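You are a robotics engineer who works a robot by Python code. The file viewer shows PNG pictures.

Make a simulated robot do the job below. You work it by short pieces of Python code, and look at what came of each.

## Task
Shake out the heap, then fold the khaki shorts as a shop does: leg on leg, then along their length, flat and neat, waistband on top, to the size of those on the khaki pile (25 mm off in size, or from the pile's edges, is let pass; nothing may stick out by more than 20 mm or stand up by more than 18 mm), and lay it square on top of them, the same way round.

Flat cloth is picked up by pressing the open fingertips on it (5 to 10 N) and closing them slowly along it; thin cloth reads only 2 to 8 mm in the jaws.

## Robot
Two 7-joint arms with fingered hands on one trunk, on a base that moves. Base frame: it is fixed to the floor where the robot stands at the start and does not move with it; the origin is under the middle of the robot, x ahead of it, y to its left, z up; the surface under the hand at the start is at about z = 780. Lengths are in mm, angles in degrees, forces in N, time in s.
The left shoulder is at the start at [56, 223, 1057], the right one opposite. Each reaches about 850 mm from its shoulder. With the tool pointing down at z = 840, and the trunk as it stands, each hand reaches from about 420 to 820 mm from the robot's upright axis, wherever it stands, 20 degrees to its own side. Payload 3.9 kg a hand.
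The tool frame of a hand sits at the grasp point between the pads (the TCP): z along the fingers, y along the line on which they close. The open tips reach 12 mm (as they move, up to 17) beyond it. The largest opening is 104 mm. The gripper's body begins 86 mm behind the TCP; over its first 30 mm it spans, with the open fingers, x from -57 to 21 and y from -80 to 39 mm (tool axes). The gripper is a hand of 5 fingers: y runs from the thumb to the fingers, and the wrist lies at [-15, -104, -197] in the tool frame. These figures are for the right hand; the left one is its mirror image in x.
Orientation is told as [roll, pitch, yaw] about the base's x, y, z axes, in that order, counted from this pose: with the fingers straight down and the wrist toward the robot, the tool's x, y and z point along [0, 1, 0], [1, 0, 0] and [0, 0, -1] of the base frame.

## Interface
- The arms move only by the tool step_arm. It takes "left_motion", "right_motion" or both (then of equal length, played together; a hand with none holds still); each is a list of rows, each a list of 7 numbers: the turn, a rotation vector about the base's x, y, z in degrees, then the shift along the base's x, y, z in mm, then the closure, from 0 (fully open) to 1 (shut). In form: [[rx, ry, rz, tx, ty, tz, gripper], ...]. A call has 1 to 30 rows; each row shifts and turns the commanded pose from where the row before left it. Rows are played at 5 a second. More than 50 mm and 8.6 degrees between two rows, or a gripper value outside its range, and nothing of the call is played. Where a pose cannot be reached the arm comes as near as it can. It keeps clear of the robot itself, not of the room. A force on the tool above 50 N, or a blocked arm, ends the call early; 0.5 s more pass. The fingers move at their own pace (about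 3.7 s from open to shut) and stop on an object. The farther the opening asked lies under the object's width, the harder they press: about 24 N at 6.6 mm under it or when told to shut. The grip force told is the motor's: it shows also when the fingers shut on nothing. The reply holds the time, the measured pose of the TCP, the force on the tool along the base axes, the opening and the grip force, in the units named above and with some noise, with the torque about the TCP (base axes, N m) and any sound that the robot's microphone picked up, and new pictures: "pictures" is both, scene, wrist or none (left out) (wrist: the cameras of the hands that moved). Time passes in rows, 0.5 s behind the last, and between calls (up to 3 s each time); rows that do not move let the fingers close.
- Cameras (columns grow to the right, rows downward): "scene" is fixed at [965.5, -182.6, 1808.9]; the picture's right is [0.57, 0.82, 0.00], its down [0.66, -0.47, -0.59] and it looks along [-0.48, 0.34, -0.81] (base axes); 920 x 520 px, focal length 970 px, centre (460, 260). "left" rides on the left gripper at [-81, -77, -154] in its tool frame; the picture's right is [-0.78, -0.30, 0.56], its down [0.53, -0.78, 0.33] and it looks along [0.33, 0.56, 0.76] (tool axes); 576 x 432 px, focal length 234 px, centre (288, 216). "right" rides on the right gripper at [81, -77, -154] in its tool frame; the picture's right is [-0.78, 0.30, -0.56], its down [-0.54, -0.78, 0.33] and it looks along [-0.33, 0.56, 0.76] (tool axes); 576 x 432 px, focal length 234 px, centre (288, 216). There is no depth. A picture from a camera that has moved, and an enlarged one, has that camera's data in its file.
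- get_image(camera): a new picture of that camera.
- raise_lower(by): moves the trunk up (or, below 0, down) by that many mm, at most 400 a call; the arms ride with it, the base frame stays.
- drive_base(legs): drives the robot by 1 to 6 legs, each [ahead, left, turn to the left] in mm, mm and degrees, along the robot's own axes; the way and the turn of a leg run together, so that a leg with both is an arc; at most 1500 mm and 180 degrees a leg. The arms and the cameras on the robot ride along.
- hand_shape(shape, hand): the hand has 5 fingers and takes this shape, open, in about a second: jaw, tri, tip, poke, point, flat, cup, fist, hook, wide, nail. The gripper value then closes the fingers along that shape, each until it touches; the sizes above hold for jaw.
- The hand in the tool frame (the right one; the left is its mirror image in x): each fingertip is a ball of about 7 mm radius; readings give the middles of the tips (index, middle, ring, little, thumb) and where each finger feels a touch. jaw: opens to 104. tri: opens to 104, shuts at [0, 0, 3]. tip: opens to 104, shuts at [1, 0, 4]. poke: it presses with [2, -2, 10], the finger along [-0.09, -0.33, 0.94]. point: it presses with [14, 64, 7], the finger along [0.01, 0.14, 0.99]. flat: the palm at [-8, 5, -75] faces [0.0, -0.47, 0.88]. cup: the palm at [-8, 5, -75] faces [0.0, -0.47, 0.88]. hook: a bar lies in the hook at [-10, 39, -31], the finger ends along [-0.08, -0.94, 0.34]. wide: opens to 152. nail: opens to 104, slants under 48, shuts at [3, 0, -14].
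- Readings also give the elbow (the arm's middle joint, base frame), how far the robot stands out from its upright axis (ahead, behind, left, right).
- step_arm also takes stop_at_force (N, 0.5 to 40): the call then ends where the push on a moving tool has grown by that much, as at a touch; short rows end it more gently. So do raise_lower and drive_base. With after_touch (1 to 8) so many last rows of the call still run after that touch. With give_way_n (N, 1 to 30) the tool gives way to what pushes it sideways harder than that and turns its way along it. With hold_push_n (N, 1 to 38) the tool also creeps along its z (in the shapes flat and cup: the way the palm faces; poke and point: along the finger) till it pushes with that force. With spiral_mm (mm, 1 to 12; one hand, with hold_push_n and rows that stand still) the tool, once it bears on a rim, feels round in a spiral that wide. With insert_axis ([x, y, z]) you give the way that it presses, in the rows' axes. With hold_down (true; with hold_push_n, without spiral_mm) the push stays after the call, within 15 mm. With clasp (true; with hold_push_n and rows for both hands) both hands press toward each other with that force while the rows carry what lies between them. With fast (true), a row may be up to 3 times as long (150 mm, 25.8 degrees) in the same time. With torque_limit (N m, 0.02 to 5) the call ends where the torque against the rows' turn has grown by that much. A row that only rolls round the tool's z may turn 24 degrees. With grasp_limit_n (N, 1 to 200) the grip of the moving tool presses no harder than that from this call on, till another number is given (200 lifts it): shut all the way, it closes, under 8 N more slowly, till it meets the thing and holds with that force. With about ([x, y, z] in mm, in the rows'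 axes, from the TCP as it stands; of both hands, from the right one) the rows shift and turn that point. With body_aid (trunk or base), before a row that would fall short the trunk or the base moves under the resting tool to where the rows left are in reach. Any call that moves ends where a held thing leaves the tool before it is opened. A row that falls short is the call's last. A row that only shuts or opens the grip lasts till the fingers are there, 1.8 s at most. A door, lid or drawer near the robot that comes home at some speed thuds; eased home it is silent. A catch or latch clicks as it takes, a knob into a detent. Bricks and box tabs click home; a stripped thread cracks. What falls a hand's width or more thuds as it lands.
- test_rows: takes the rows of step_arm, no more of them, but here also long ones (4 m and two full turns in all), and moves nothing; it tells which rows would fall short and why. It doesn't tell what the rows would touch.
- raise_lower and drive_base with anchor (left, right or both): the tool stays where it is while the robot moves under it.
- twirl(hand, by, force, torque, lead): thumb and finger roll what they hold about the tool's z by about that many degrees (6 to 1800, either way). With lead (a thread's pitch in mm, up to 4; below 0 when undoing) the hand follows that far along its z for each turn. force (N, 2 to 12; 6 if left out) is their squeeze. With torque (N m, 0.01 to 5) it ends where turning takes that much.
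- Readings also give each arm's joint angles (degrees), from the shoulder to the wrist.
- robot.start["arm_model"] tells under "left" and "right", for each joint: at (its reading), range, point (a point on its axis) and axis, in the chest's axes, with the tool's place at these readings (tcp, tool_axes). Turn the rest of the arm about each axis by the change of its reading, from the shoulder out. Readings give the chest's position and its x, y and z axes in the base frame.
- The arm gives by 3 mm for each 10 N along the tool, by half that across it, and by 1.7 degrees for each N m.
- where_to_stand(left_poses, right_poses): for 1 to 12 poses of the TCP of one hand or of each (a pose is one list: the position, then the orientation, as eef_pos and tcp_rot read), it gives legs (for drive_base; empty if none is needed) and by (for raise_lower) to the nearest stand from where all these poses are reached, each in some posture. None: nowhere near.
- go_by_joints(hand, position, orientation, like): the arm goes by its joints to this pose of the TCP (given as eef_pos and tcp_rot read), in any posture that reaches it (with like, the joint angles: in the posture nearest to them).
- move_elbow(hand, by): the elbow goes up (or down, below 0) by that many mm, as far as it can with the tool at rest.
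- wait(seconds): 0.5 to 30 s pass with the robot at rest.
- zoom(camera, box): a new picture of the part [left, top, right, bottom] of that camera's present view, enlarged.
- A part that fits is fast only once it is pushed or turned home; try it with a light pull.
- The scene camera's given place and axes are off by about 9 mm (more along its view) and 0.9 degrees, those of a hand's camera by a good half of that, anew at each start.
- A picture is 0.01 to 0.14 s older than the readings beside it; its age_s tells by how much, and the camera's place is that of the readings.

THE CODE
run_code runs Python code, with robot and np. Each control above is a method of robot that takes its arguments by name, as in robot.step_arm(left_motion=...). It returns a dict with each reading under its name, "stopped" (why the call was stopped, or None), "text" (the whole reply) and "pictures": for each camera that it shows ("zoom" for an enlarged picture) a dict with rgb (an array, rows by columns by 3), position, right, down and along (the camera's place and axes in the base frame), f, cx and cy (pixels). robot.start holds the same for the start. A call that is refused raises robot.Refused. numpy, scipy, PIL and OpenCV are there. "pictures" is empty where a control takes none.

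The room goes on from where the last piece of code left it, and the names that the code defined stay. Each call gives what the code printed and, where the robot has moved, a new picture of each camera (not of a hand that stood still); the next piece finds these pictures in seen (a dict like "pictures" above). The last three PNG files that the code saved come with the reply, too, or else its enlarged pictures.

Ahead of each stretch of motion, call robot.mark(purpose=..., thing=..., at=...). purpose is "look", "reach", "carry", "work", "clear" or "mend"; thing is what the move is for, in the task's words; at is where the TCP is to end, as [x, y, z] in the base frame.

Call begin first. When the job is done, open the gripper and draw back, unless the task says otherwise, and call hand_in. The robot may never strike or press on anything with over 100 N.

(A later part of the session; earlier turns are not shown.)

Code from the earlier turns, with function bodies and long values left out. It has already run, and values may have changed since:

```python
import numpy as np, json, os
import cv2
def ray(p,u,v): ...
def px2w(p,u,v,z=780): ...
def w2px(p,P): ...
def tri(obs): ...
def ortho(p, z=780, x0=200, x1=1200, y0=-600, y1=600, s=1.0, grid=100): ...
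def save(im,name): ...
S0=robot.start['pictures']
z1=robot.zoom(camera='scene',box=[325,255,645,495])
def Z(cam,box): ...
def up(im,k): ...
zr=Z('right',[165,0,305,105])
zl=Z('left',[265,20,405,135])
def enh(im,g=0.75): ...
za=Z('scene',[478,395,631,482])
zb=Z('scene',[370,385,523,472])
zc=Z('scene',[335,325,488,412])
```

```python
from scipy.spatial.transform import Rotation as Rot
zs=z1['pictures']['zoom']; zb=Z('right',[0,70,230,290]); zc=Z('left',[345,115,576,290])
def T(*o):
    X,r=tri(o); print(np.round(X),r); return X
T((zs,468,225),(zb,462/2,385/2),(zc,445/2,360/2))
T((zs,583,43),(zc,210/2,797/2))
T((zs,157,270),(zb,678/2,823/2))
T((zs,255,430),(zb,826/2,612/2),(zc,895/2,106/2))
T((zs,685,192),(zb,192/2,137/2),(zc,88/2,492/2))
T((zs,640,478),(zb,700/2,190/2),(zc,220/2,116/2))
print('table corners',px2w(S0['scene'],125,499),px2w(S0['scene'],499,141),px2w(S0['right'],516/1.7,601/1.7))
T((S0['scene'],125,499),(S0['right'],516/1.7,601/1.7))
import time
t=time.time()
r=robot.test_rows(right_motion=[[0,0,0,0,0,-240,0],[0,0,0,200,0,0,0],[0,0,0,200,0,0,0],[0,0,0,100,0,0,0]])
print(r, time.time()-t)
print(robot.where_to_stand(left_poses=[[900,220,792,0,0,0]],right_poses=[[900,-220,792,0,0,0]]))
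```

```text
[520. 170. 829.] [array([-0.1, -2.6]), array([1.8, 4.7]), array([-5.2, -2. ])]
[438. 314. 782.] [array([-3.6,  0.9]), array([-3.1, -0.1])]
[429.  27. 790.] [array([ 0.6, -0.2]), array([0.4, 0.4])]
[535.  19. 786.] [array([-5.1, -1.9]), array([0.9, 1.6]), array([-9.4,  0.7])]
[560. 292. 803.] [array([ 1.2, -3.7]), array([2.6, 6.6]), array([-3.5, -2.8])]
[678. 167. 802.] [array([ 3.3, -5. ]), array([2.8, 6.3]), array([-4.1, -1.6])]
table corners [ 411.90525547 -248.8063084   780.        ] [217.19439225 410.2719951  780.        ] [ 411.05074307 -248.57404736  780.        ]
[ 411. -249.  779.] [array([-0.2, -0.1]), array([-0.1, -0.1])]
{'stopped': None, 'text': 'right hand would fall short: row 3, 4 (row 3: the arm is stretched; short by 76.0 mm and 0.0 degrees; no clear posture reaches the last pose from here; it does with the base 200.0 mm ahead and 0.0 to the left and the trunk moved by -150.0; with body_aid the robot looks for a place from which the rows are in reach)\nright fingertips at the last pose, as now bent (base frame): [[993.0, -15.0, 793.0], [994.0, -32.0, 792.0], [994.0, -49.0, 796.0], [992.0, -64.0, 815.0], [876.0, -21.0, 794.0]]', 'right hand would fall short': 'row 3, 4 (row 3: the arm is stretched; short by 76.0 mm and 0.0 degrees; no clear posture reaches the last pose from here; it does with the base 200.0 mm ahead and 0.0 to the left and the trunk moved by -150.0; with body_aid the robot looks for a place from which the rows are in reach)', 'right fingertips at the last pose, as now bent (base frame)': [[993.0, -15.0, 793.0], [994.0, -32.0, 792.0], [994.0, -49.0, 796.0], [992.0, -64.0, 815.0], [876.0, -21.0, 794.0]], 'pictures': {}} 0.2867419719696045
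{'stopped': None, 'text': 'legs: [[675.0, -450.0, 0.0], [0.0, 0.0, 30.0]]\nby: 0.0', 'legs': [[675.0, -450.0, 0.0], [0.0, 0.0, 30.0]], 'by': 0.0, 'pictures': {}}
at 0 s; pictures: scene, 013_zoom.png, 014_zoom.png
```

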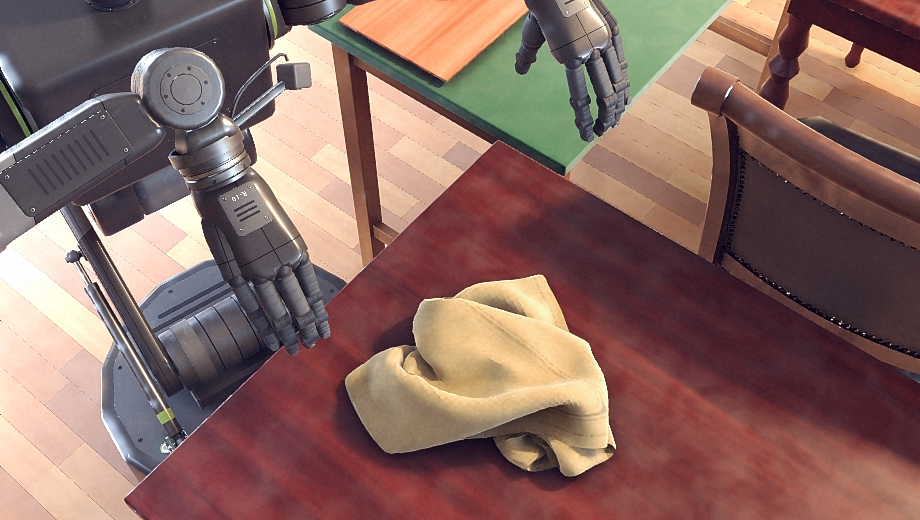

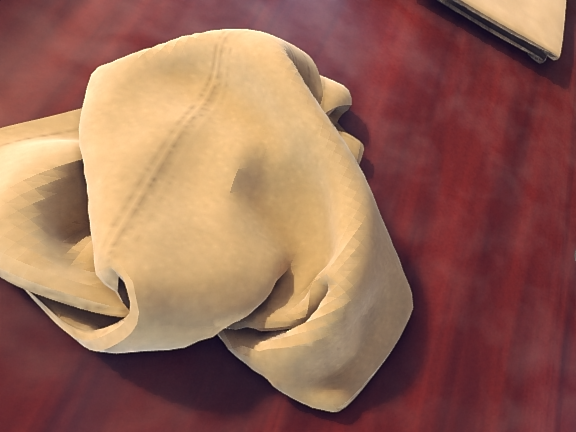

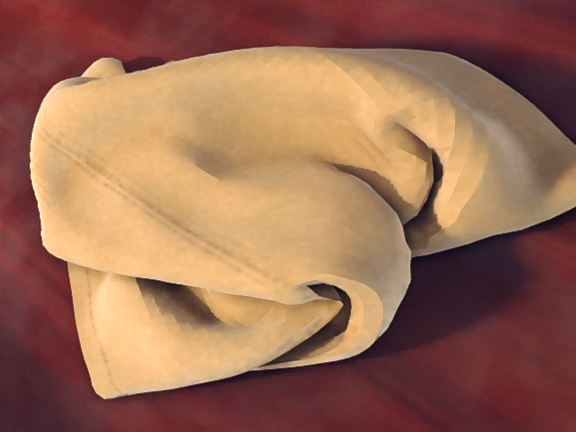

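```python
from scipy.optimize import least_squares
from scipy import ndimage as ndi
def orth_raw(p,z,x0,x1,y0,y1,s):
    xs=np.arange(x1,x0,-1/s); ys=np.arange(y1,y0,-1/s)
    X,Y=np.meshgrid(xs,ys,indexing='ij'); P=np.stack([X,Y,np.full_like(X,z)],-1)
    uv=w2px(p,P).astype(np.float32); zz=(P-np.array(p['position']))@np.array(p['along'])
    uv[zz<=1]=-10
    H,W=p['rgb'].shape[:2]
    ok=(uv[...,0]>2)&(uv[...,0]<W-3)&(uv[...,1]>2)&(uv[...,1]<H-3)
    return cv2.remap(np.ascontiguousarray(p['rgb']),uv[...,0],uv[...,1],cv2.INTER_CUBIC),ok,P
def tablemask(im):
    f=im.astype(float)+1
    return (f[...,1]/f[...,0]<0.58)&(f[...,2]/f[...,1]>0.85)
def hp(im,m):
    g=np.log(im[...,1].astype(np.float32)+10); m=m.astype(np.float32)
    a=ndi.gaussian_filter(g*m,1.5)/(ndi.gaussian_filter(m,1.5)+1e-6); b=ndi.gaussian_filter(g*m,10)/(ndi.gaussian_filter(m,10)+1e-6)
    return ((a-b)*m).astype(np.float32)
A0=np.array([411.5,-248.7]); eu=np.array([0.959,0.2834]); ev=np.array([-0.2834,0.959])
def match(pa,pb,z=780,R=22,W=35,step=40,thr=0.7):
    ia,oa,P=orth_raw(pa,z,150,1500,-300,800,1.0); ib,ob,_=orth_raw(pb,z,150,1500,-300,800,1.0)
    U=(P[...,:2]-A0)@eu; V=(P[...,:2]-A0)@ev; ins=(U>10)&(U<1100)&(V>10)&(V<675)
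    ma=ndi.binary_erosion(ndi.binary_closing(oa&tablemask(ia),iterations=2)&ins,iterations=4); mb=ndi.binary_erosion(ndi.binary_closing(ob&tablemask(ib),iterations=2)&ins,iterations=4)
    ha,hb=hp(ia,ma),hp(ib,mb); out=[]
    for r in range(W+R,P.shape[0]-W-R,step):
        for c in range(W+R,P.shape[1]-W-R,step):
            if ma[r-W:r+W+1,c-W:c+W+1].mean()<0.97 or mb[r-W:r+W+1,c-W:c+W+1].mean()<0.9: continue
            cc=cv2.matchTemplate(hb[r-W-R:r+W+R+1,c-W-R:c+W+R+1],ha[r-W:r+W+1,c-W:c+W+1],cv2.TM_CCOEFF_NORMED)
            i,j=np.unravel_index(cc.argmax(),cc.shape)
            if cc[i,j]<thr or min(i,j)==0 or max(i,j)==2*R: continue
            di=0.5*(cc[i-1,j]-cc[i+1,j])/(cc[i-1,j]-2*cc[i,j]+cc[i+1,j]); dj=0.5*(cc[i,j-1]-cc[i,j+1])/(cc[i,j-1]-2*cc[i,j]+cc[i,j+1])
            Pa=P[r,c]; Pb=Pa-np.array([i+di-R,j+dj-R,0])
            out.append((w2px(pa,Pa),w2px(pb,Pb),Pa[:2],(Pb-Pa)[:2],cc[i,j]))
    return out
PAIRS=[]
for a,b in (('scene','left'),('scene','right'),('left','right')):
    m=match(S0[a],S0[b]); print(a,b,len(m))
    for k in m[::max(1,len(m)//8)]: print('   ',k[2].round(),k[3].round(1),round(float(k[4]),2))
    PAIRS.append((a,S0[a],b,S0[b],np.array([k[0] for k in m]),np.array([k[1] for k in m])))
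```

```text
scene left 16
    [723. 303.] [ 1.3 -0.1] 0.85
    [643. 343.] [1.6 0.8] 0.93
    [563. 423.] [1.  2.4] 0.72
    [563. 343.] [0.9 1. ] 0.92
    [523. 343.] [0.5 1.7] 0.87
    [363. 303.] [-2.5  1.9] 0.94
    [323. 383.] [-2.7  3.9] 0.93
    [323. 303.] [-3.4  2.5] 0.94
scene right 4
    [483. -57.] [2.3 2.1] 0.9
    [443. -57.] [2.  1.9] 0.94
    [443. -97.] [1.9 1.9] 0.96
    [403. -17.] [1.1 1.5] 0.95
left right 38
    [923. -17.] [11.3  6.8] 0.9
    [883. -57.] [10.1  6.1] 0.9
    [843.  63.] [8.3 7. ] 0.94
    [803. 183.] [7.9 7.9] 0.87
    [803.  23.] [8.4 6.7] 0.96
    [763. 103.] [7.3 7.3] 0.93
    [763. -57.] [8.1 6.6] 0.95
    [723. -17.] [7.1 6.4] 0.95
    [683. -17.] [6.7 6. ] 0.95
    [643. -57.] [6.5 6.4] 0.94
at 0 s; pictures: none, as the robot has not moved
```

```python
CAL={c:np.zeros(6) for c in ('scene','left','right')}; ZT=780.0
def corr(p,cam,par=None):
    par=CAL[cam] if par is None else par
    B=np.stack([p['right'],p['down'],p['along']],1).astype(float)
    u_,_,vt=np.linalg.svd(B); B=u_@vt
    B2=B@Rot.from_rotvec(np.radians(par[:3])).as_matrix()
    q=dict(p); q['position']=np.array(p['position'])+B@par[3:]; q['right'],q['down'],q['along']=B2.T
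    return q
def back(p,uv,z):
    uv=np.atleast_2d(np.asarray(uv,float))
    d=p['along']+((uv[:,0:1]-p['cx'])/p['f'])*p['right']+((uv[:,1:2]-p['cy'])/p['f'])*p['down']
    return p['position']+d*((z-p['position'][2])/d[:,2:3])
ZPRI=[780.,4.]
def bundle():
    global ZT
    sig=np.r_[[.55]*3,6,6,10,[.33]*3,3.5,3.5,5,[.33]*3,3.5,3.5,5]
    def f(x):
        P={'scene':x[:6],'left':x[6:12],'right':x[12:18]}; r=[x[:18]/sig,[(x[18]-ZPRI[0])/ZPRI[1]]]
        for a,pa,b,pb,ua,ub in PAIRS:
            if len(ua)==0: continue
            d=(back(corr(pa,a,P[a]),ua,x[18])-back(corr(pb,b,P[b]),ub,x[18]))[:,:2].ravel()/(0.7*max(1,(len(ua)/10)**.5))
            r.append(np.sign(d)*np.sqrt(2*(np.sqrt(1+d*d)-1)))
        return np.concatenate(r)
    s=least_squares(f,np.r_[CAL['scene'],CAL['left'],CAL['right'],ZT]+1e-3)
    CAL['scene'],CAL['left'],CAL['right']=s.x[:6],s.x[6:12],s.x[12:18]; ZT=s.x[18]
    print({k:v.round(2) for k,v in CAL.items()},round(ZT,1),'cost',round(s.cost,1))
bundle()
cs,cr,cl=corr(zs,'scene'),corr(zb,'right'),corr(zc,'left')
def curve_tri(p1,pts,p2,poly,zr=(775,900)):
    poly=np.array(poly,float); dense=np.concatenate([np.linspace(poly[i],poly[i+1],40) for i in range(len(poly)-1)])
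    for u,v in pts:
        zz=np.arange(*zr,0.5); P=np.array([px2w(p1,u,v,z) for z in zz]); q=w2px(p2,P)
        d=np.linalg.norm(q[:,None]-dense[None],axis=2).min(1); i=d.argmin(); print((u,v),P[i].round(),round(d[i],1))
seamR=np.array([(222,505),(300,350),(380,230),(425,170),(440,100),(450,65)])/2
seamL=np.array([(570,570),(400,480),(200,345),(80,262)])/2
curve_tri(cr,seamR,cl,seamL)
T((cs,468,225),(cr,462/2,385/2),(cl,445/2,360/2));T((cs,583,43),(cl,210/2,797/2));T((cs,640,478),(cr,700/2,190/2),(cl,220/2,116/2))
curve_tri(cs,[(420,105),(520,180),(600,250),(640,270),(690,275),(712,300)],cl,seamL)
for pt in [(718,335),(724,415),(680,418),(620,402),(560,387),(480,395),(412,400)]:
    print(pt,[px2w(cs,*pt,z).round() for z in (800,820,840)])
```

```text
{'scene': array([ 0.04,  0.01,  0.16,  1.03, -1.57, -6.29]), 'left': array([ 0.12, -0.21, -0.26,  1.24,  1.18,  2.9 ]), 'right': array([-0.44,  0.05, -0.08,  0.16,  0.15,  1.32])} 782.2 cost 6.2
(np.float64(111.0), np.float64(252.5)) [444. 187. 840.] 0.3
(np.float64(150.0), np.float64(175.0)) [500. 207. 834.] 0.4
(np.float64(190.0), np.float64(115.0)) [556. 223. 828.] 0.6
(np.float64(212.5), np.float64(85.0)) [591. 232. 822.] 0.3
(np.float64(220.0), np.float64(50.0)) [612. 241. 836.] 0.7
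(np.float64(225.0), np.float64(32.5)) [624. 245. 842.] 0.4
[520. 171. 828.] [array([-1.8,  0.7]), array([-1.4,  0.2]), array([-1.5, -0.8])]
[439. 314. 786.] [array([-4.3,  1.2]), array([-4. , -0.1])]
[678. 167. 800.] [array([ 1.5, -1.5]), array([0.7, 2. ]), array([-1. , -0.8])]
(420, 105) [450. 190. 842.] 0.4
(520, 180) [515. 211. 831.] 0.3
(600, 250) [569. 225. 818.] 0.6
(640, 270) [593. 233. 822.] 0.6
(690, 275) [618. 244. 842.] 0.2
(712, 300) [633. 248. 834.] 3.0
(718, 335) [array([639., 251., 800.]), array([646., 243., 820.]), array([652., 234., 840.])]
(724, 415) [array([677., 224., 800.]), array([682., 216., 820.]), array([688., 208., 840.])]
(680, 418) [array([665., 204., 800.]), array([671., 196., 820.]), array([677., 189., 840.])]
(620, 402) [array([639., 184., 800.]), array([646., 177., 820.]), array([652., 170., 840.])]
(560, 387) [array([615., 164., 800.]), array([621., 157., 820.]), array([628., 150., 840.])]
(480, 395) [array([594., 126., 800.]), array([601., 120., 820.]), array([609., 114., 840.])]
(412, 400) [array([576.,  96., 800.]), array([583.,  90., 820.]), array([591.,  85., 840.])]
at 0 s; pictures: none, as the robot has not moved
```

```python
from scipy.spatial.transform import Slerp
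from scipy.interpolate import PchipInterpolator, CubicSpline
ST=dict(robot.start); GR={'left':0.0,'right':0.0}
def upd(r,show=True):
    for k,v in r.items():
        if k not in('pictures','text'): ST[k]=v
    if show:
        print('t',r.get('time'),'stopped:',r.get('stopped'))
        for h in('left','right'):
            if h+'_eef_pos' in r: print(' ',h,r[h+'_eef_pos'],r[h+'_tcp_rot'],'F',r.get(h+'_force'),'gap',r.get(h+'_finger_gap'),'grip',r.get(h+'_grip_force'))
        known=set(robot.start)
        for k,v in r.items():
            if k not in known: print('  ',k,':',v)
    return r
def RR(rpy): return Rot.from_euler('xyz',rpy,degrees=True)
def pose(h): return np.array(ST[h+'_eef_pos'],float),np.array(ST[h+'_tcp_rot'],float)
def dense(h,wps,start=None,N=400):
    p0,r0=pose(h) if start is None else start[:2]
    P=[np.array(p0,float)]+[np.array(w[0],float) for w in wps]; Rs=Rot.concatenate([RR(r0)]+[RR(w[1]) for w in wps]); G=[GR[h] if start is None else start[2]]+[w[2] for w in wps]
    return np.array(P),Rs,np.array(G)
def plan(left=None,right=None,v=42,w=7.0,ease=True,start=None,nmin=2):
    H={h:dense(h,x,None if start is None else start[h]) for h,x in(('left',left),('right',right)) if x}
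    K=len(next(iter(H.values()))[0])
    seg=np.array([max([max(np.linalg.norm(P[i+1]-P[i])/v,np.degrees((Rs[i+1]*Rs[i].inv()).magnitude())/w,0.3) for P,Rs,G in H.values()]) for i in range(K-1)])
    tk=np.r_[0,np.cumsum(seg)]
    n=max(nmin,int(np.ceil(tk[-1]+(1.2 if ease else 0))))
    while True:
        wt=np.ones(n)
        if ease and n>=4: wt[0]=wt[-1]=0.45; wt[1]=wt[-2]=0.85
        t=np.clip(np.r_[0,np.cumsum(wt)]/wt.sum()*tk[-1],0,tk[-1]); out={}; ok=True
        for h,(P,Rs,G) in H.items():
            p=PchipInterpolator(tk,P)(t); R=Slerp(tk,Rs)(t); g=np.interp(t,tk,G)
            rows=np.c_[np.degrees((R[1:]*R[:-1].inv()).as_rotvec()),np.diff(p,axis=0),np.clip(g[1:],0,1)]
            if np.linalg.norm(rows[:,3:6],axis=1).max()>49.5 or np.linalg.norm(rows[:,:3],axis=1).max()>8.5: ok=False
            out[h+'_motion']=rows.tolist()
        if ok: return out
        n+=1
def test(m):
    r=robot.test_rows(**m); return {k:v for k,v in r.items() if k not in('text','pictures','stopped') and 'fingertips' not in k}
def run(m,show=True,**kw):
    n=len(next(iter(m.values()))); k=int(np.ceil(n/30)); idx=np.linspace(0,n,k+1).astype(int)
    for i in range(k):
        part={h:x[idx[i]:idx[i+1]] for h,x in m.items()}
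        r=upd(robot.step_arm(**part,**kw),show and i==k-1)
        for h,x in part.items(): GR[h[:-7]]=x[-1][6]
        if r['stopped']:
            if not(show and i==k-1): print('stopped:',r['stopped'])
            break
    return r
def gap2g(mm): return float(np.clip(1-mm/104,0,1))
def pic(cam): return corr(robot.get_image(camera=cam)['pictures'][cam],cam)
def ZC(cam,box): return corr(Z(cam,box),cam)
g=gap2g(76)
m=plan(left=[([560,255,1000],[0,6,-12],g),([652,216,885],[0,12,-20],g)])
print(len(m['left_motion']),test(m))
robot.mark(purpose='reach',thing='waistband of the khaki shorts in the heap',at=[652,216,818])
r=run(m)
print(r['text'])
```

```text
10 {'every row is in reach': ''}
t 3.4 stopped: None
  left [650.8, 215.0, 886.7] [0.1, 11.9, -20.1] F [0.1, -0.6, -0.3] gap 74.5 grip 0.0
  right [436.7, -20.3, 1034.7] [-0.1, 0.2, 0.0] F [0.3, 0.2, 0.1] gap 103.6 grip 0.1
   left joints allow a turn about the tool's z of : [50.0, -110.0]
time: 3.4
left_eef_pos: [650.8, 215.0, 886.7]
left_tcp_rot: [0.1, 11.9, -20.1]
left_force: [0.1, -0.6, -0.3]
left_moment: [0.09, 0.0, 0.01]
left_finger_gap: 74.5
left_grip_force: 0.0
left_shape: jaw
left_fingertips: [[-6.6, 45.6, 3.2], [10.3, 45.3, 3.7], [27.5, 45.0, 0.0], [43.5, 46.9, -14.3], [0.1, -45.3, 2.5]]
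left_joint angles: [99.2, 35.4, -81.0, 68.9, 80.8, -74.0, 13.5]
left_elbow: [334.0, 397.0, 1060.0]
right_eef_pos: [436.7, -20.3, 1034.7]
right_tcp_rot: [-0.1, 0.2, 0.0]
right_force: [0.3, 0.2, 0.1]
right_moment: [-0.02, 0.05, -0.01]
right_finger_gap: 103.6
right_grip_force: 0.1
right_shape: jaw
right_fingertips: [[5.9, 57.9, 3.2], [-10.9, 59.0, 4.7], [-27.4, 59.4, 0.0], [-43.1, 57.4, -18.6], [-0.4, -59.2, 2.5]]
right_joint angles: [123.9, 23.5, -81.2, 114.2, -98.7, 98.1, -90.8]
right_elbow: [334.0, -335.0, 1188.0]
left joints allow a turn about the tool's z of: [50.0, -110.0]
trunk travel left (down, up): [-180.0, 211.0]
robot x, y, heading: [-2.7, 2.2, -0.2]
stands out: [730.0, 420.0, 470.0, 400.0]
chest position: [18.8, 0.8, 1062.2]
chest axes: [[0.9869, -0.0001, -0.1615], [0.0, 1.0, -0.0007], [0.1615, 0.0007, 0.9869]]
at 3 s; pictures: scene, left
```

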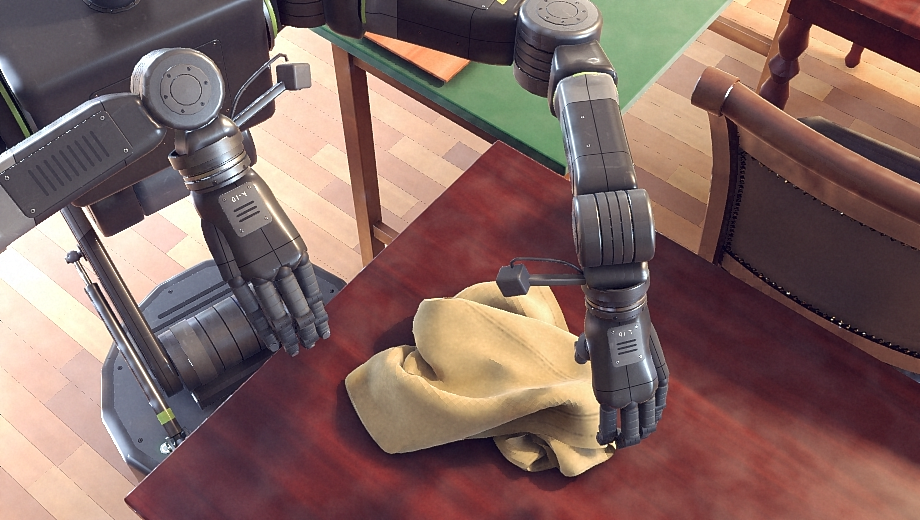

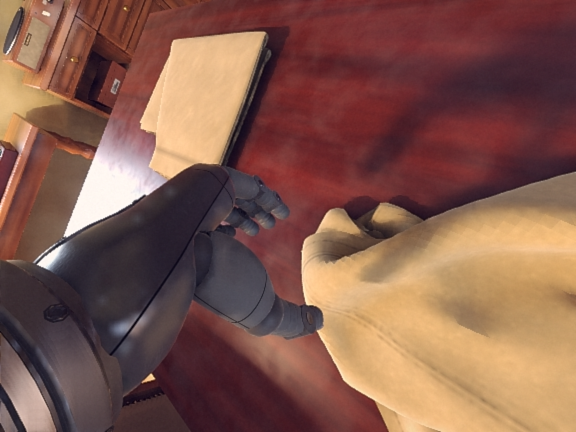

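```python
L1=robot.get_image(camera='left')['pictures']['left']
for b in('scene','left','right'):
    m_=match(corr(L1,'left'),corr(S0[b],b),z=ZT); print(b,len(m_),np.mean([k[3] for k in m_],0) if m_ else '')
    if m_: PAIRS.append(('left',L1,b,S0[b],np.array([k[0] for k in m_]),np.array([k[1] for k in m_])))
bundle()
zw=ZC('left',[285,170,455,300]); zp1=Z('left',[110,20,320,180])
save(up(zw['rgb'],2),'a.png'); save(up(zp1['rgb'],2),'b.png')
```

```text
scene 2 [-0.68447638  1.90191055]
left 26 [-0.44849101  2.1771739 ]
right 29 [-0.52714737  2.11800051]
{'scene': array([ 0.03,  0.04,  0.26, -1.64, -2.36, -8.88]), 'left': array([ 0.31, -0.09, -0.26,  1.64,  3.7 ,  1.42]), 'right': array([-0.59,  0.24,  0.01, -0.13,  2.1 , -0.9 ])} 781.2 cost 10.4
at 3 s; pictures: a.png, b.png
```

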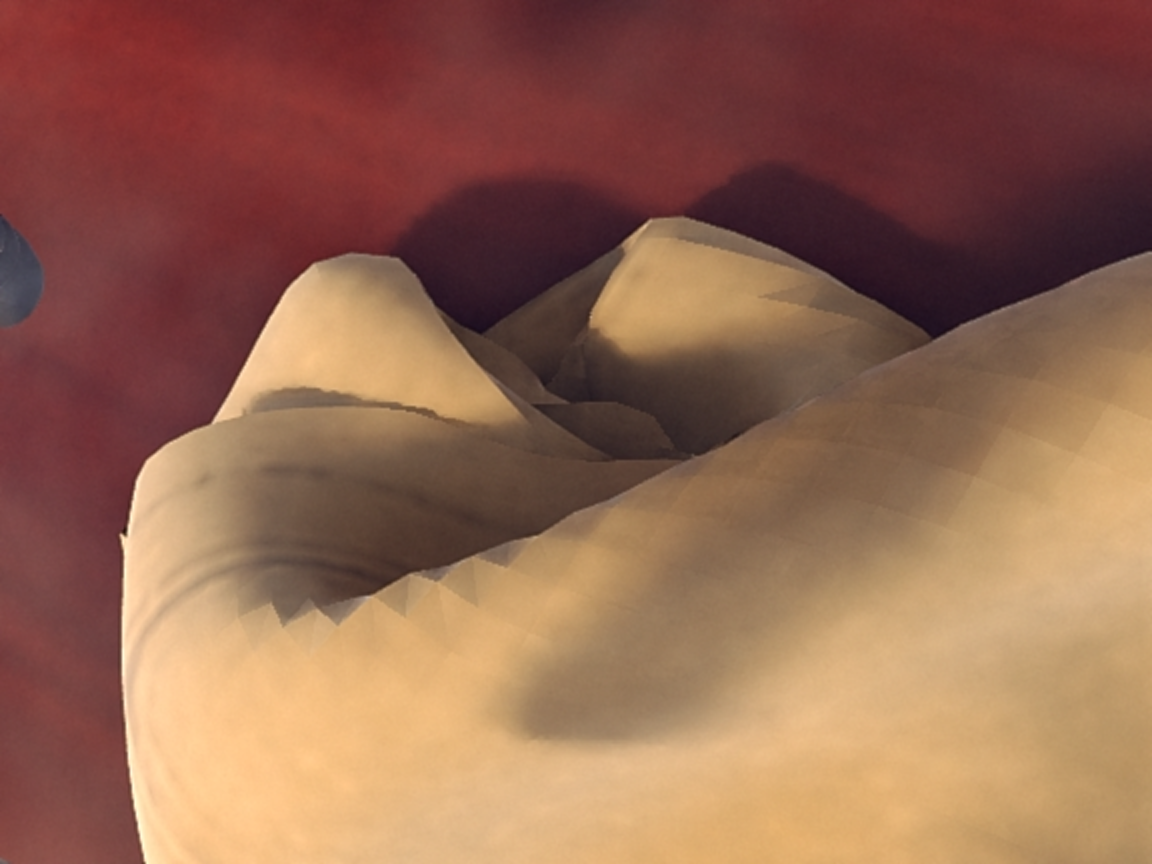

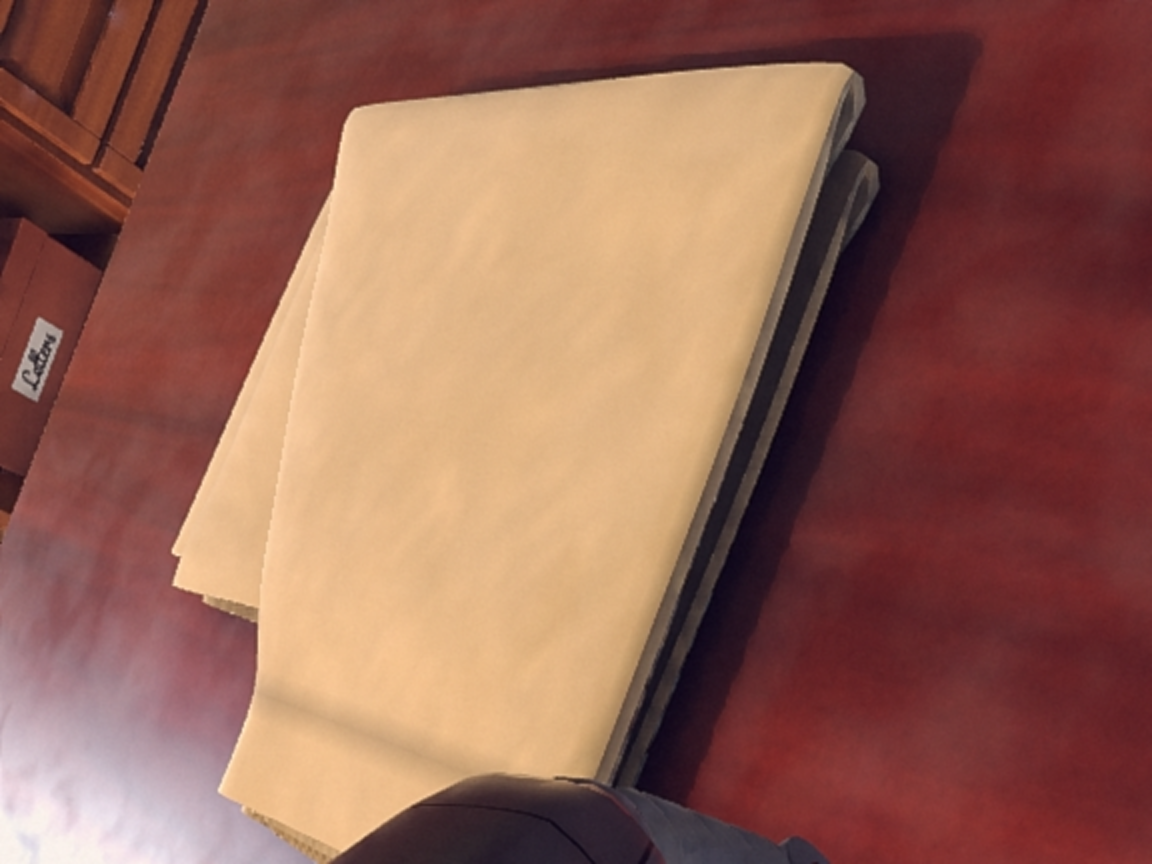

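```python
cs=corr(zs,'scene'); cp1=corr(zp1,'left'); cl0=corr(zl,'left'); cr0=corr(zr,'right')
# waistband edge
edgeS=[(724,415),(705,419),(680,418),(650,412),(620,402),(590,390),(560,387),(520,390),(480,395)]
curve_tri(zw,np.array([(147,460),(210,425),(330,407),(470,440),(600,462),(690,457)])/2,cs,edgeS)
# pile: points picked in the z=800 top views of the start
def from_orth(p0,c,r): return w2px(p0,[1270-r/2,380-c/2,800])
def tab(P): P=np.asarray(P,float); return np.array([(P[:2]-A0)@eu,(P[:2]-A0)@ev,P[2]])
def W(u,v,z): return np.r_[A0+u*eu+v*ev,z]
for name,(c,r),(a,b) in [('waist outer',(110,455),(219,792)),('fold outer',(570,135),(352,110)),('fold centre',(727,640),(845,64)),('hem outer 1',(198,213),(172,552)),('hem outer 2',(184,245),(172,586)),('hem outer 3',(182,287),(203,598)),('low fold centre',(685,700),(880,180))]:
    X,res=tri([(cl0,*from_orth(zl,c,r)),(cp1,a/2,b/2)]); print(name,X.round(),tab(X).round(),res)
print(tab(px2w(corr(S0['scene'],'scene'),125,499,ZT)),tab(px2w(corr(S0['scene'],'scene'),499,141,ZT)))
```

```text
(np.float64(73.5), np.float64(230.0)) [677. 213. 812.] 0.0
(np.float64(105.0), np.float64(212.5)) [671. 201. 814.] 0.2
(np.float64(165.0), np.float64(203.5)) [657. 186. 816.] 0.2
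(np.float64(235.0), np.float64(220.0)) [638. 176. 810.] 0.3
(np.float64(300.0), np.float64(231.0)) [622. 167. 806.] 0.3
(np.float64(345.0), np.float64(228.5)) [613. 158. 804.] 0.4
waist outer [1035.  325.  805.] [761. 373. 805.] [array([0.1, 0.2]), array([-0.2, -0.2])]
fold outer [1202.   96.  803.] [856. 106. 803.] [array([ 0.1, -0.4]), array([0.1, 0.4])]
fold centre [928.  26. 817.] [573. 117. 817.] [array([ 0.1, -0.1]), array([-0.1,  0.2])]
hem outer 1 [1176.  282.  795.] [883. 293. 795.] [array([0.1, 0.3]), array([-0.2, -0.3])]
hem outer 2 [1147.  289.  802.] [858. 307. 802.] [array([0.1, 0.3]), array([-0.3, -0.3])]
hem outer 3 [1162.  291.  783.] [873. 305. 783.] [array([-0.1, -0.2]), array([0.2, 0.2])]
low fold centre [742. 101. 930.] [417. 242. 930.] [array([4.1, 2.8]), array([-8., -3.])]
[ -5.06545515  -1.67693922 781.20531563] [ -1.81656023 690.72393551 781.20531563]
at 3 s; pictures: none, as the robot has not moved
```

```python
m=plan(left=[([650,213,819],[0,12,-20],g)],v=25)
r=run(m)
robot.mark(purpose='work',thing='pinch the waistband of the khaki shorts',at=[650,213,819])
rows=[[0,0,0,0,0,0,float(x)] for x in np.linspace(g,1,9)[1:]]+[[0,0,0,0,0,0,1]]
r=run({'left_motion':rows})
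print(r['text'][:700])
save(Z('scene',[470,330,700,490])['rgb'],'a.png')
```

```text
t 4.6 stopped: None
  left [650.3, 212.9, 818.9] [0.1, 11.9, -20.1] F [0.1, -0.6, 0.0] gap 74.5 grip 0.1
  right [436.7, -20.3, 1034.9] [-0.1, 0.2, 0.0] F [0.1, 0.0, 0.2] gap 103.6 grip 0.1
   left joints allow a turn about the tool's z of : [50.0, -100.0]
t 7.6 stopped: None
  left [650.2, 212.8, 819.1] [0.1, 11.9, -20.1] F [-0.6, -0.8, 0.3] gap 11.1 grip 23.8
  right [436.7, -20.4, 1034.8] [-0.1, 0.2, 0.0] F [0.1, 0.2, 0.2] gap 103.6 grip 0.0
   left_mean force : [-0.55, -0.71, 0.09]
   right_mean force : [0.14, 0.11, 0.1]
   left joints allow a turn about the tool's z of : [50.0, -100.0]
time: 7.6
left_eef_pos: [650.2, 212.8, 819.1]
left_tcp_rot: [0.1, 11.9, -20.1]
left_force: [-0.6, -0.8, 0.3]
left_mean force: [-0.55, -0.71, 0.09]
left_moment: [0.07, 0.02, 0.0]
left_finger_gap: 11.1
left_grip_force: 23.8
left_shape: jaw
left_fingertips: [[-6.2, 12.4, 3.0], [10.9, 11.9, 1.9], [27.2, 9.9, 0.8], [42.9, 11.4, -12.9], [-2.2, -2.1, -1.2]]
left_joint angles: [92.4, 35.5, -81.7, 69.6, 77.0, -67.7, 14.5]
left_elbow: [332.0, 397.0, 1027.0]
right_eef_pos: [436.7, -20.4, 1034.8]
right_tcp_rot: [-0.1, 0.2, 0.0]
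right_force: [0.1, 0.2, 0.2]
right_mean force: [0.14, 0.11, 0.1]
right_moment: [-0.03, 0.03, -0.01]
right_finger_gap: 103.6
right_grip_force: 0.0
right_shape: jaw
right_fingertip
at 8 s; pictures: scene, left, a.png
```

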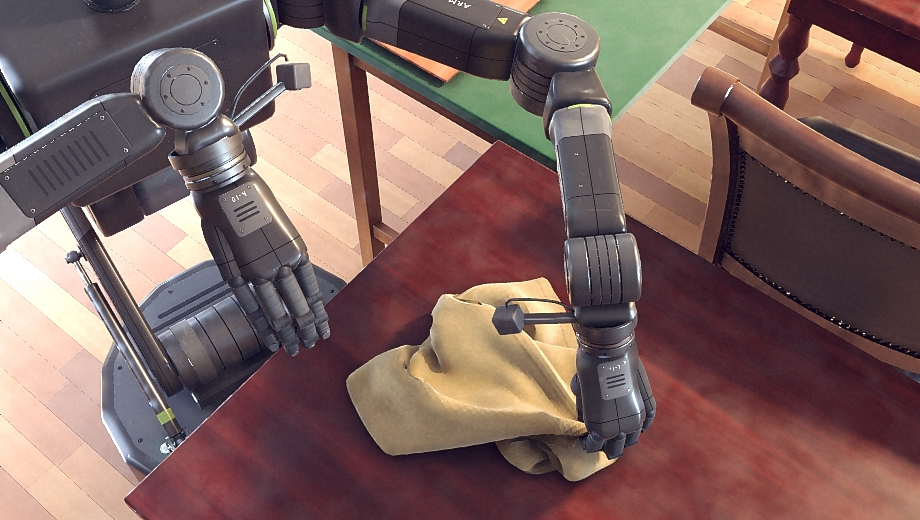

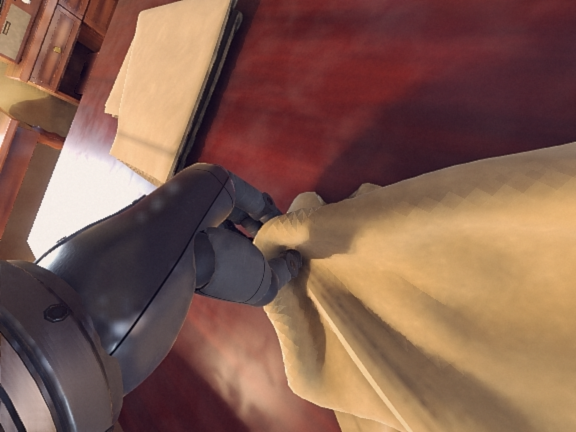

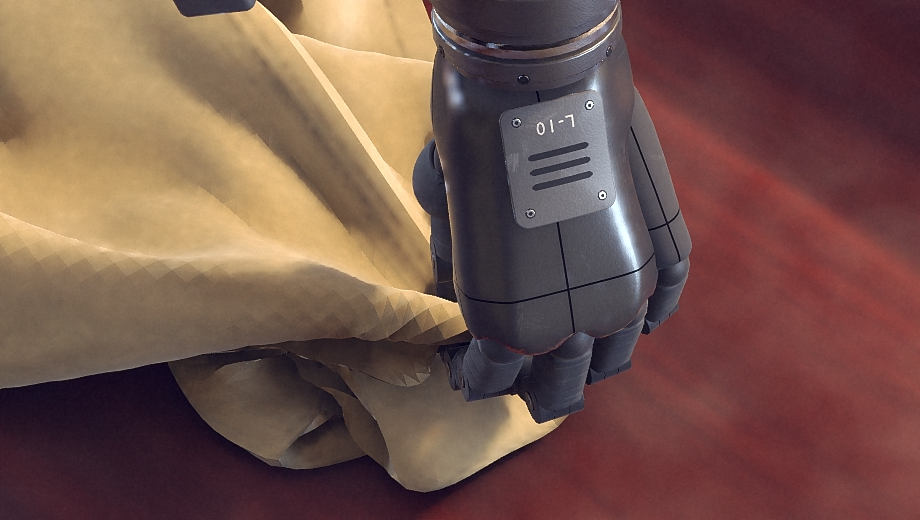

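```python
for end,rp in [([560,200,1380],[0,-20,0]),([580,200,1380],[0,-35,0]),([600,200,1400],[0,-50,0]),([560,200,1300],[0,-20,0]),([600,200,1450],[0,-50,0])]:
    m=plan(left=[([625,208,960],[0,4,-12],1),(end,rp,1)])
    print(end,rp,len(m['left_motion']),test(m))
```

```text
[560, 200, 1380] [0, -20, 0] 15 {'every row is in reach': ''}
[580, 200, 1380] [0, -35, 0] 15 {'every row is in reach': ''}
[600, 200, 1400] [0, -50, 0] 16 {'every row is in reach': ''}
[560, 200, 1300] [0, -20, 0] 13 {'every row is in reach': ''}
[600, 200, 1450] [0, -50, 0] 17 {'every row is in reach': ''}
at 10 s; pictures: scene
```

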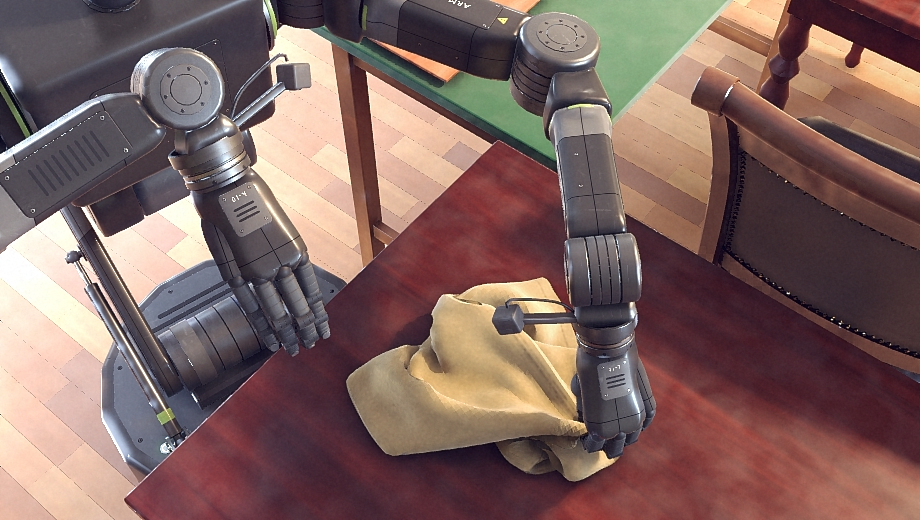

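```python
m=plan(left=[([625,208,960],[0,4,-12],1),([570,200,1370],[0,-25,0],1)])
robot.mark(purpose='work',thing='lift the heap to shake out the khaki shorts',at=[570,200,1370])
r=run(m)
print(ST['chest position'],ST['left_elbow'],ST['left_joint angles'])
save(robot.get_image(camera='right')['pictures']['right']['rgb'],'a.png')
```

```text
t 14.6 stopped: None
  left [570.0, 199.4, 1369.5] [-0.2, -24.8, 0.2] F [0.0, 1.2, -1.8] gap 8.2 grip 23.8
  right [436.4, -20.1, 1034.6] [-0.1, 0.2, 0.0] F [-0.1, 0.1, -0.1] gap 103.6 grip 0.1
   left joints allow a turn about the tool's z of : [60.0, -70.0]
[17.9, 0.7, 1063.4] [268.0, 357.0, 1269.0] [142.5, 27.4, -70.0, 62.5, 70.4, -92.1, 32.1]
at 15 s; pictures: scene, left, a.png
```

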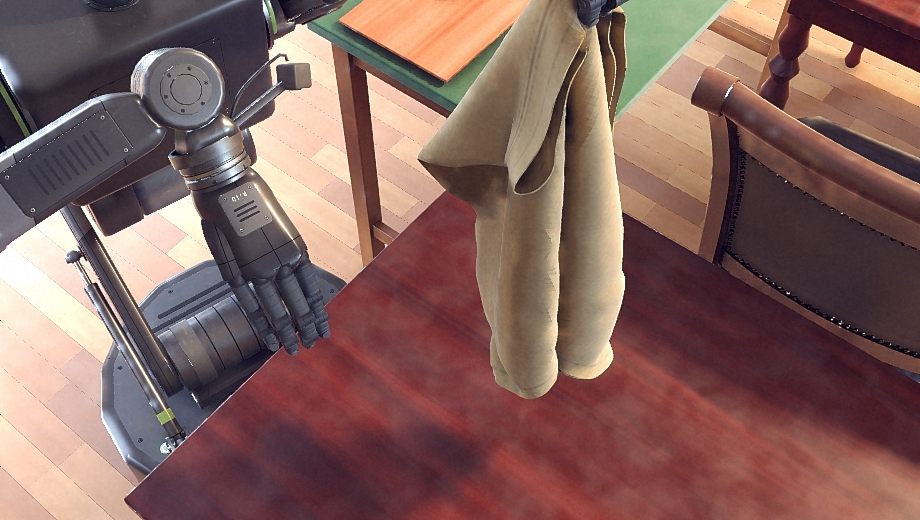

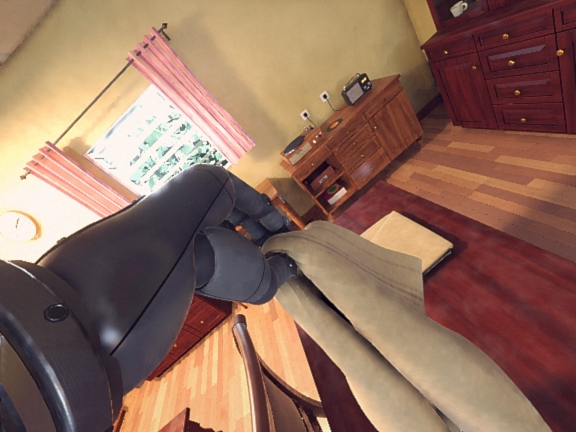

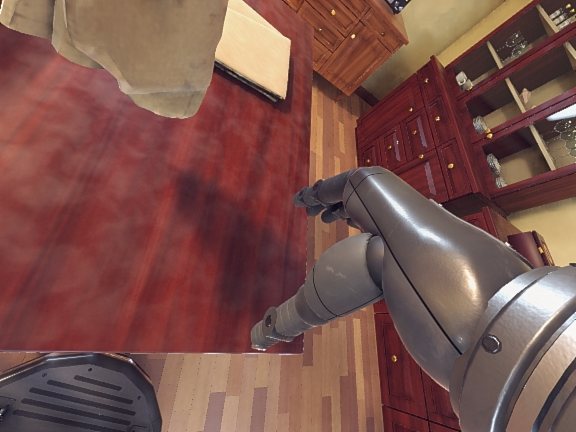

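```python
zs2=ZC('scene',[400,0,700,230]); zl2=ZC('left',[250,200,470,365]); zr2=ZC('right',[0,0,240,130])
save(up(enh(zs2['rgb']),1.7),'a.png'); save(up(enh(zl2['rgb']),2),'b.png'); save(up(enh(zr2['rgb']),2),'c.png')
```

```text
at 18 s; pictures: a.png, b.png, c.png
```

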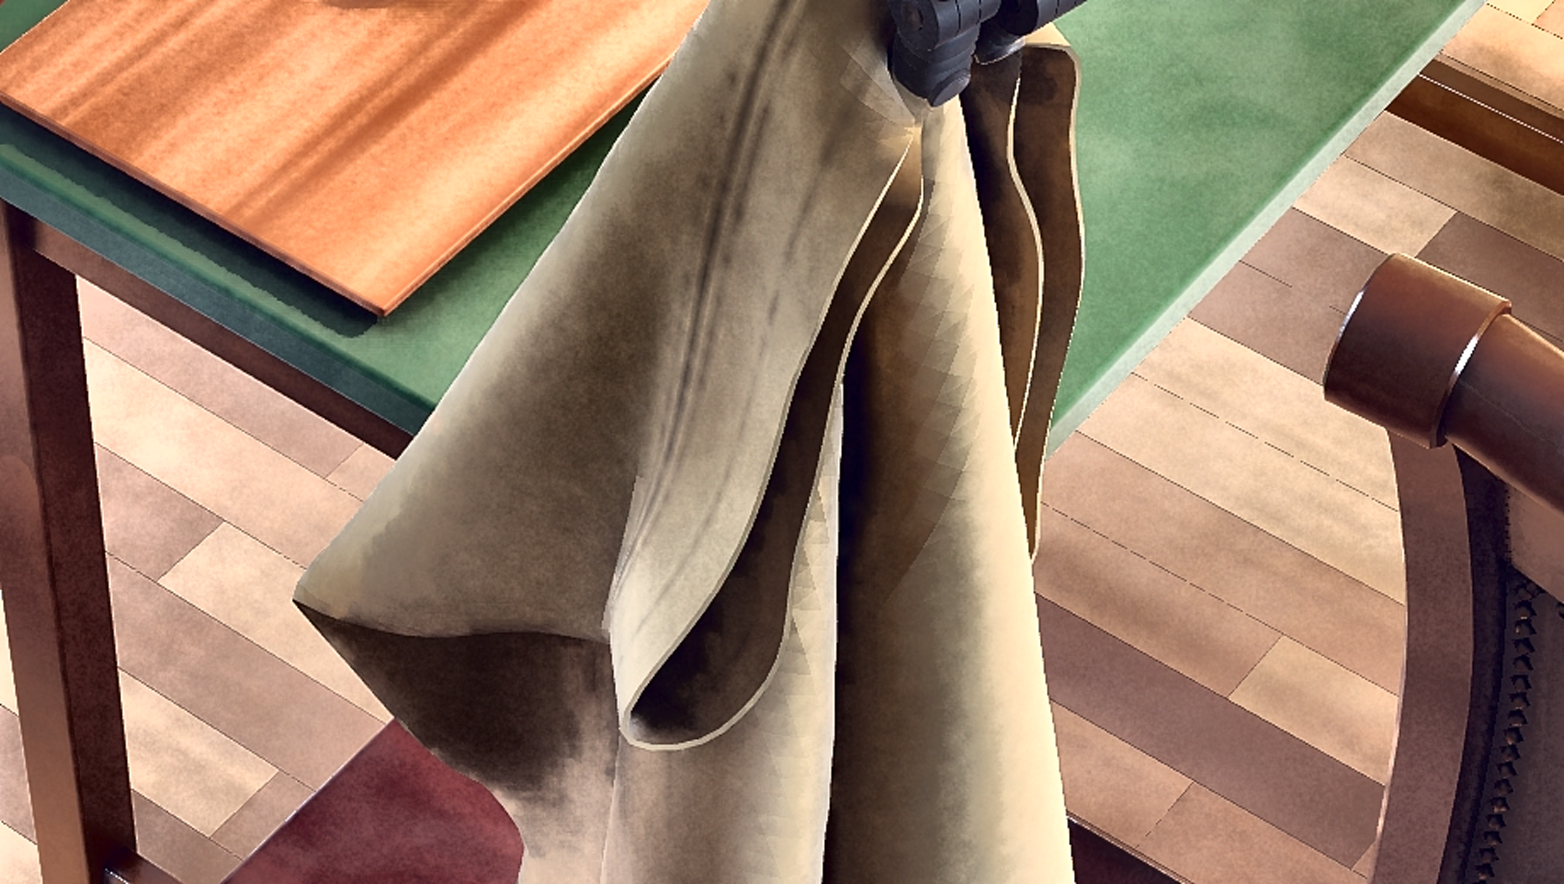

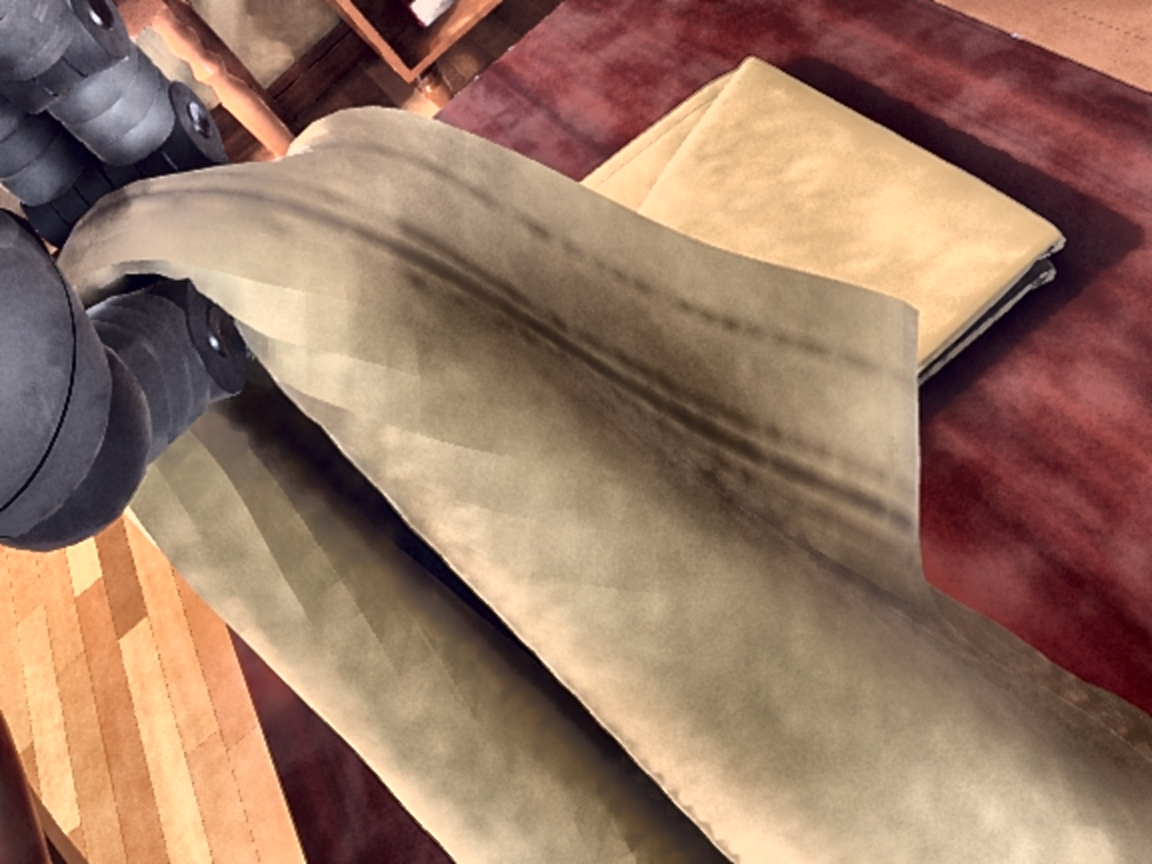

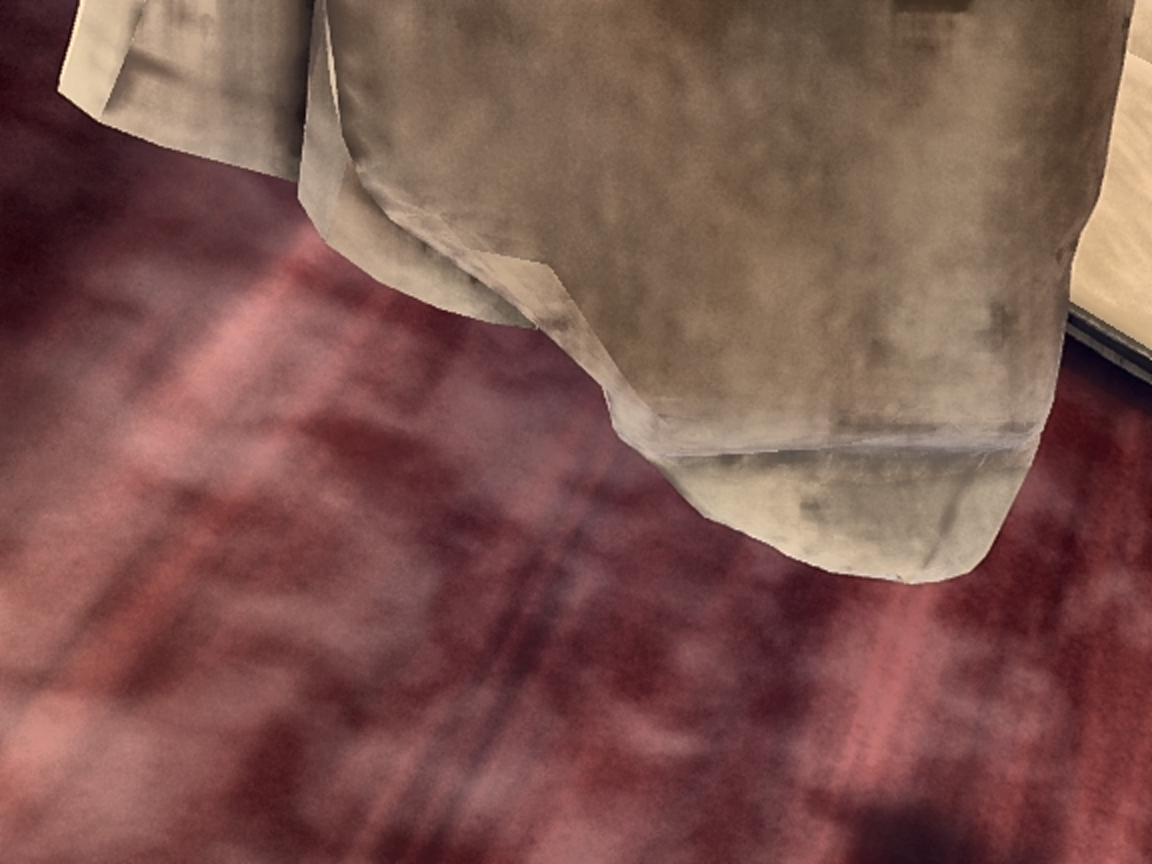

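```python
zs2=ZC('scene',[400,0,700,230]); zl2=ZC('left',[250,200,470,365]); zl3=ZC('left',[380,240,576,432])
save(np.hstack([up(enh(zs2['rgb'][:,150:750]),1.6)[:830],up(enh(zl2['rgb']),2)[:830]]),'a.png')
C1=T((zs2,628/1.7,715/1.7),(zl2,918/2,310/2))
C2=T((zs2,608/1.7,610/1.7),(zl2,918/2,530/2))
edge=np.array([(912,140),(860,215),(800,370),(765,490),(730,580),(680,650),(628,715)])/1.7
curve_tri(zl2,np.array([(300,135),(370,106),(480,135),(580,182),(700,245),(820,280),(905,300)])/2,zs2,edge,zr=(1150,1420))
seam=np.array([(790,0),(735,130),(700,290),(670,430),(640,530),(610,590)])/1.7
curve_tri(zl2,np.array([(330,220),(450,280),(600,365),(750,455),(900,520)])/2,zs2,seam,zr=(1150,1420))
print([px2w(zs2,780/1.7,680/1.7,z).round() for z in (1200,1220,1240,1260)])
print([px2w(zs2,295/1.7,600/1.7,z).round() for z in (1100,1150,1200,1240)])
```

```text
[ 599.  117. 1254.] [array([-6.3,  2.2]), array([-6.6,  0.1])]
[ 567.  137. 1243.] [array([-4.1,  1.5]), array([-4.8, -0.2])]
(np.float64(150.0), np.float64(67.5)) [ 595.  179. 1366.] 0.5
(np.float64(185.0), np.float64(53.0)) [ 599.  168. 1361.] 0.2
(np.float64(240.0), np.float64(67.5)) [ 601.  158. 1342.] 1.0
(np.float64(290.0), np.float64(91.0)) [ 602.  150. 1320.] 1.0
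(np.float64(350.0), np.float64(122.5)) [ 604.  140. 1290.] 0.2
(np.float64(410.0), np.float64(140.0)) [ 603.  126. 1268.] 0.4
(np.float64(452.5), np.float64(150.0)) [ 600.  116. 1256.] 7.5
(np.float64(165.0), np.float64(110.0)) [ 564.  173. 1372.] 1.0
(np.float64(225.0), np.float64(140.0)) [ 563.  166. 1352.] 1.2
(np.float64(300.0), np.float64(182.5)) [ 565.  159. 1320.] 1.2
(np.float64(375.0), np.float64(227.5)) [ 567.  151. 1280.] 0.5
(np.float64(450.0), np.float64(260.0)) [ 566.  137. 1248.] 6.4
[array([ 576.,  181., 1200.]), array([ 588.,  169., 1220.]), array([ 601.,  157., 1240.]), array([ 614.,  146., 1260.])]
[array([ 419.,  156., 1100.]), array([ 457.,  132., 1150.]), array([ 495.,  108., 1200.]), array([ 526.,   89., 1240.])]
at 21 s; pictures: none, as the robot has not moved
```

```python
R0=np.array([[0,1,0],[1,0,0],[0,0,-1.]]).T
def TA(rpy): return RR(rpy).as_matrix()@R0   # columns: tool x,y,z in base
def rpy_from(ty,tz):
    tz=np.array(tz,float);tz/=np.linalg.norm(tz);ty=np.array(ty,float);ty-=tz*(ty@tz);ty/=np.linalg.norm(ty)
    return Rot.from_matrix(np.stack([np.cross(ty,tz),ty,tz],1)@R0.T).as_euler('xyz',degrees=True)
for yl in(-45,-55,-65):
    Lp=np.array([600,150,1310.]); Rz=RR([0,0,yl])
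    G=Lp+Rz.apply([10,-56,-108]); rp=rpy_from(Rz.apply([.2,.94,-.2]),Rz.apply([-.96,.2,-.15])); tz=TA(rp)[:,2]
    m=plan(left=[([590,170,1340],[0,-25,yl/2],1),(Lp,[0,-25,yl],1),(Lp,[0,-25,yl],1)],right=[([530,-30,1130],rp/2,.2),(G-90*tz,rp,.28),(G,rp,.28)])
    print(yl,G.round(),rp.round(),len(m['left_motion']),test(m))
```

```text
-45 [ 567.  103. 1202.] [81. 12. 31.] 16 {'every row is in reach': ''}
-55 [ 560.  110. 1202.] [81. 12. 21.] 16 {'every row is in reach': ''}
-65 [ 553.  117. 1202.] [81. 12. 11.] 15 {'every row is in reach': ''}
at 21 s; pictures: scene
```

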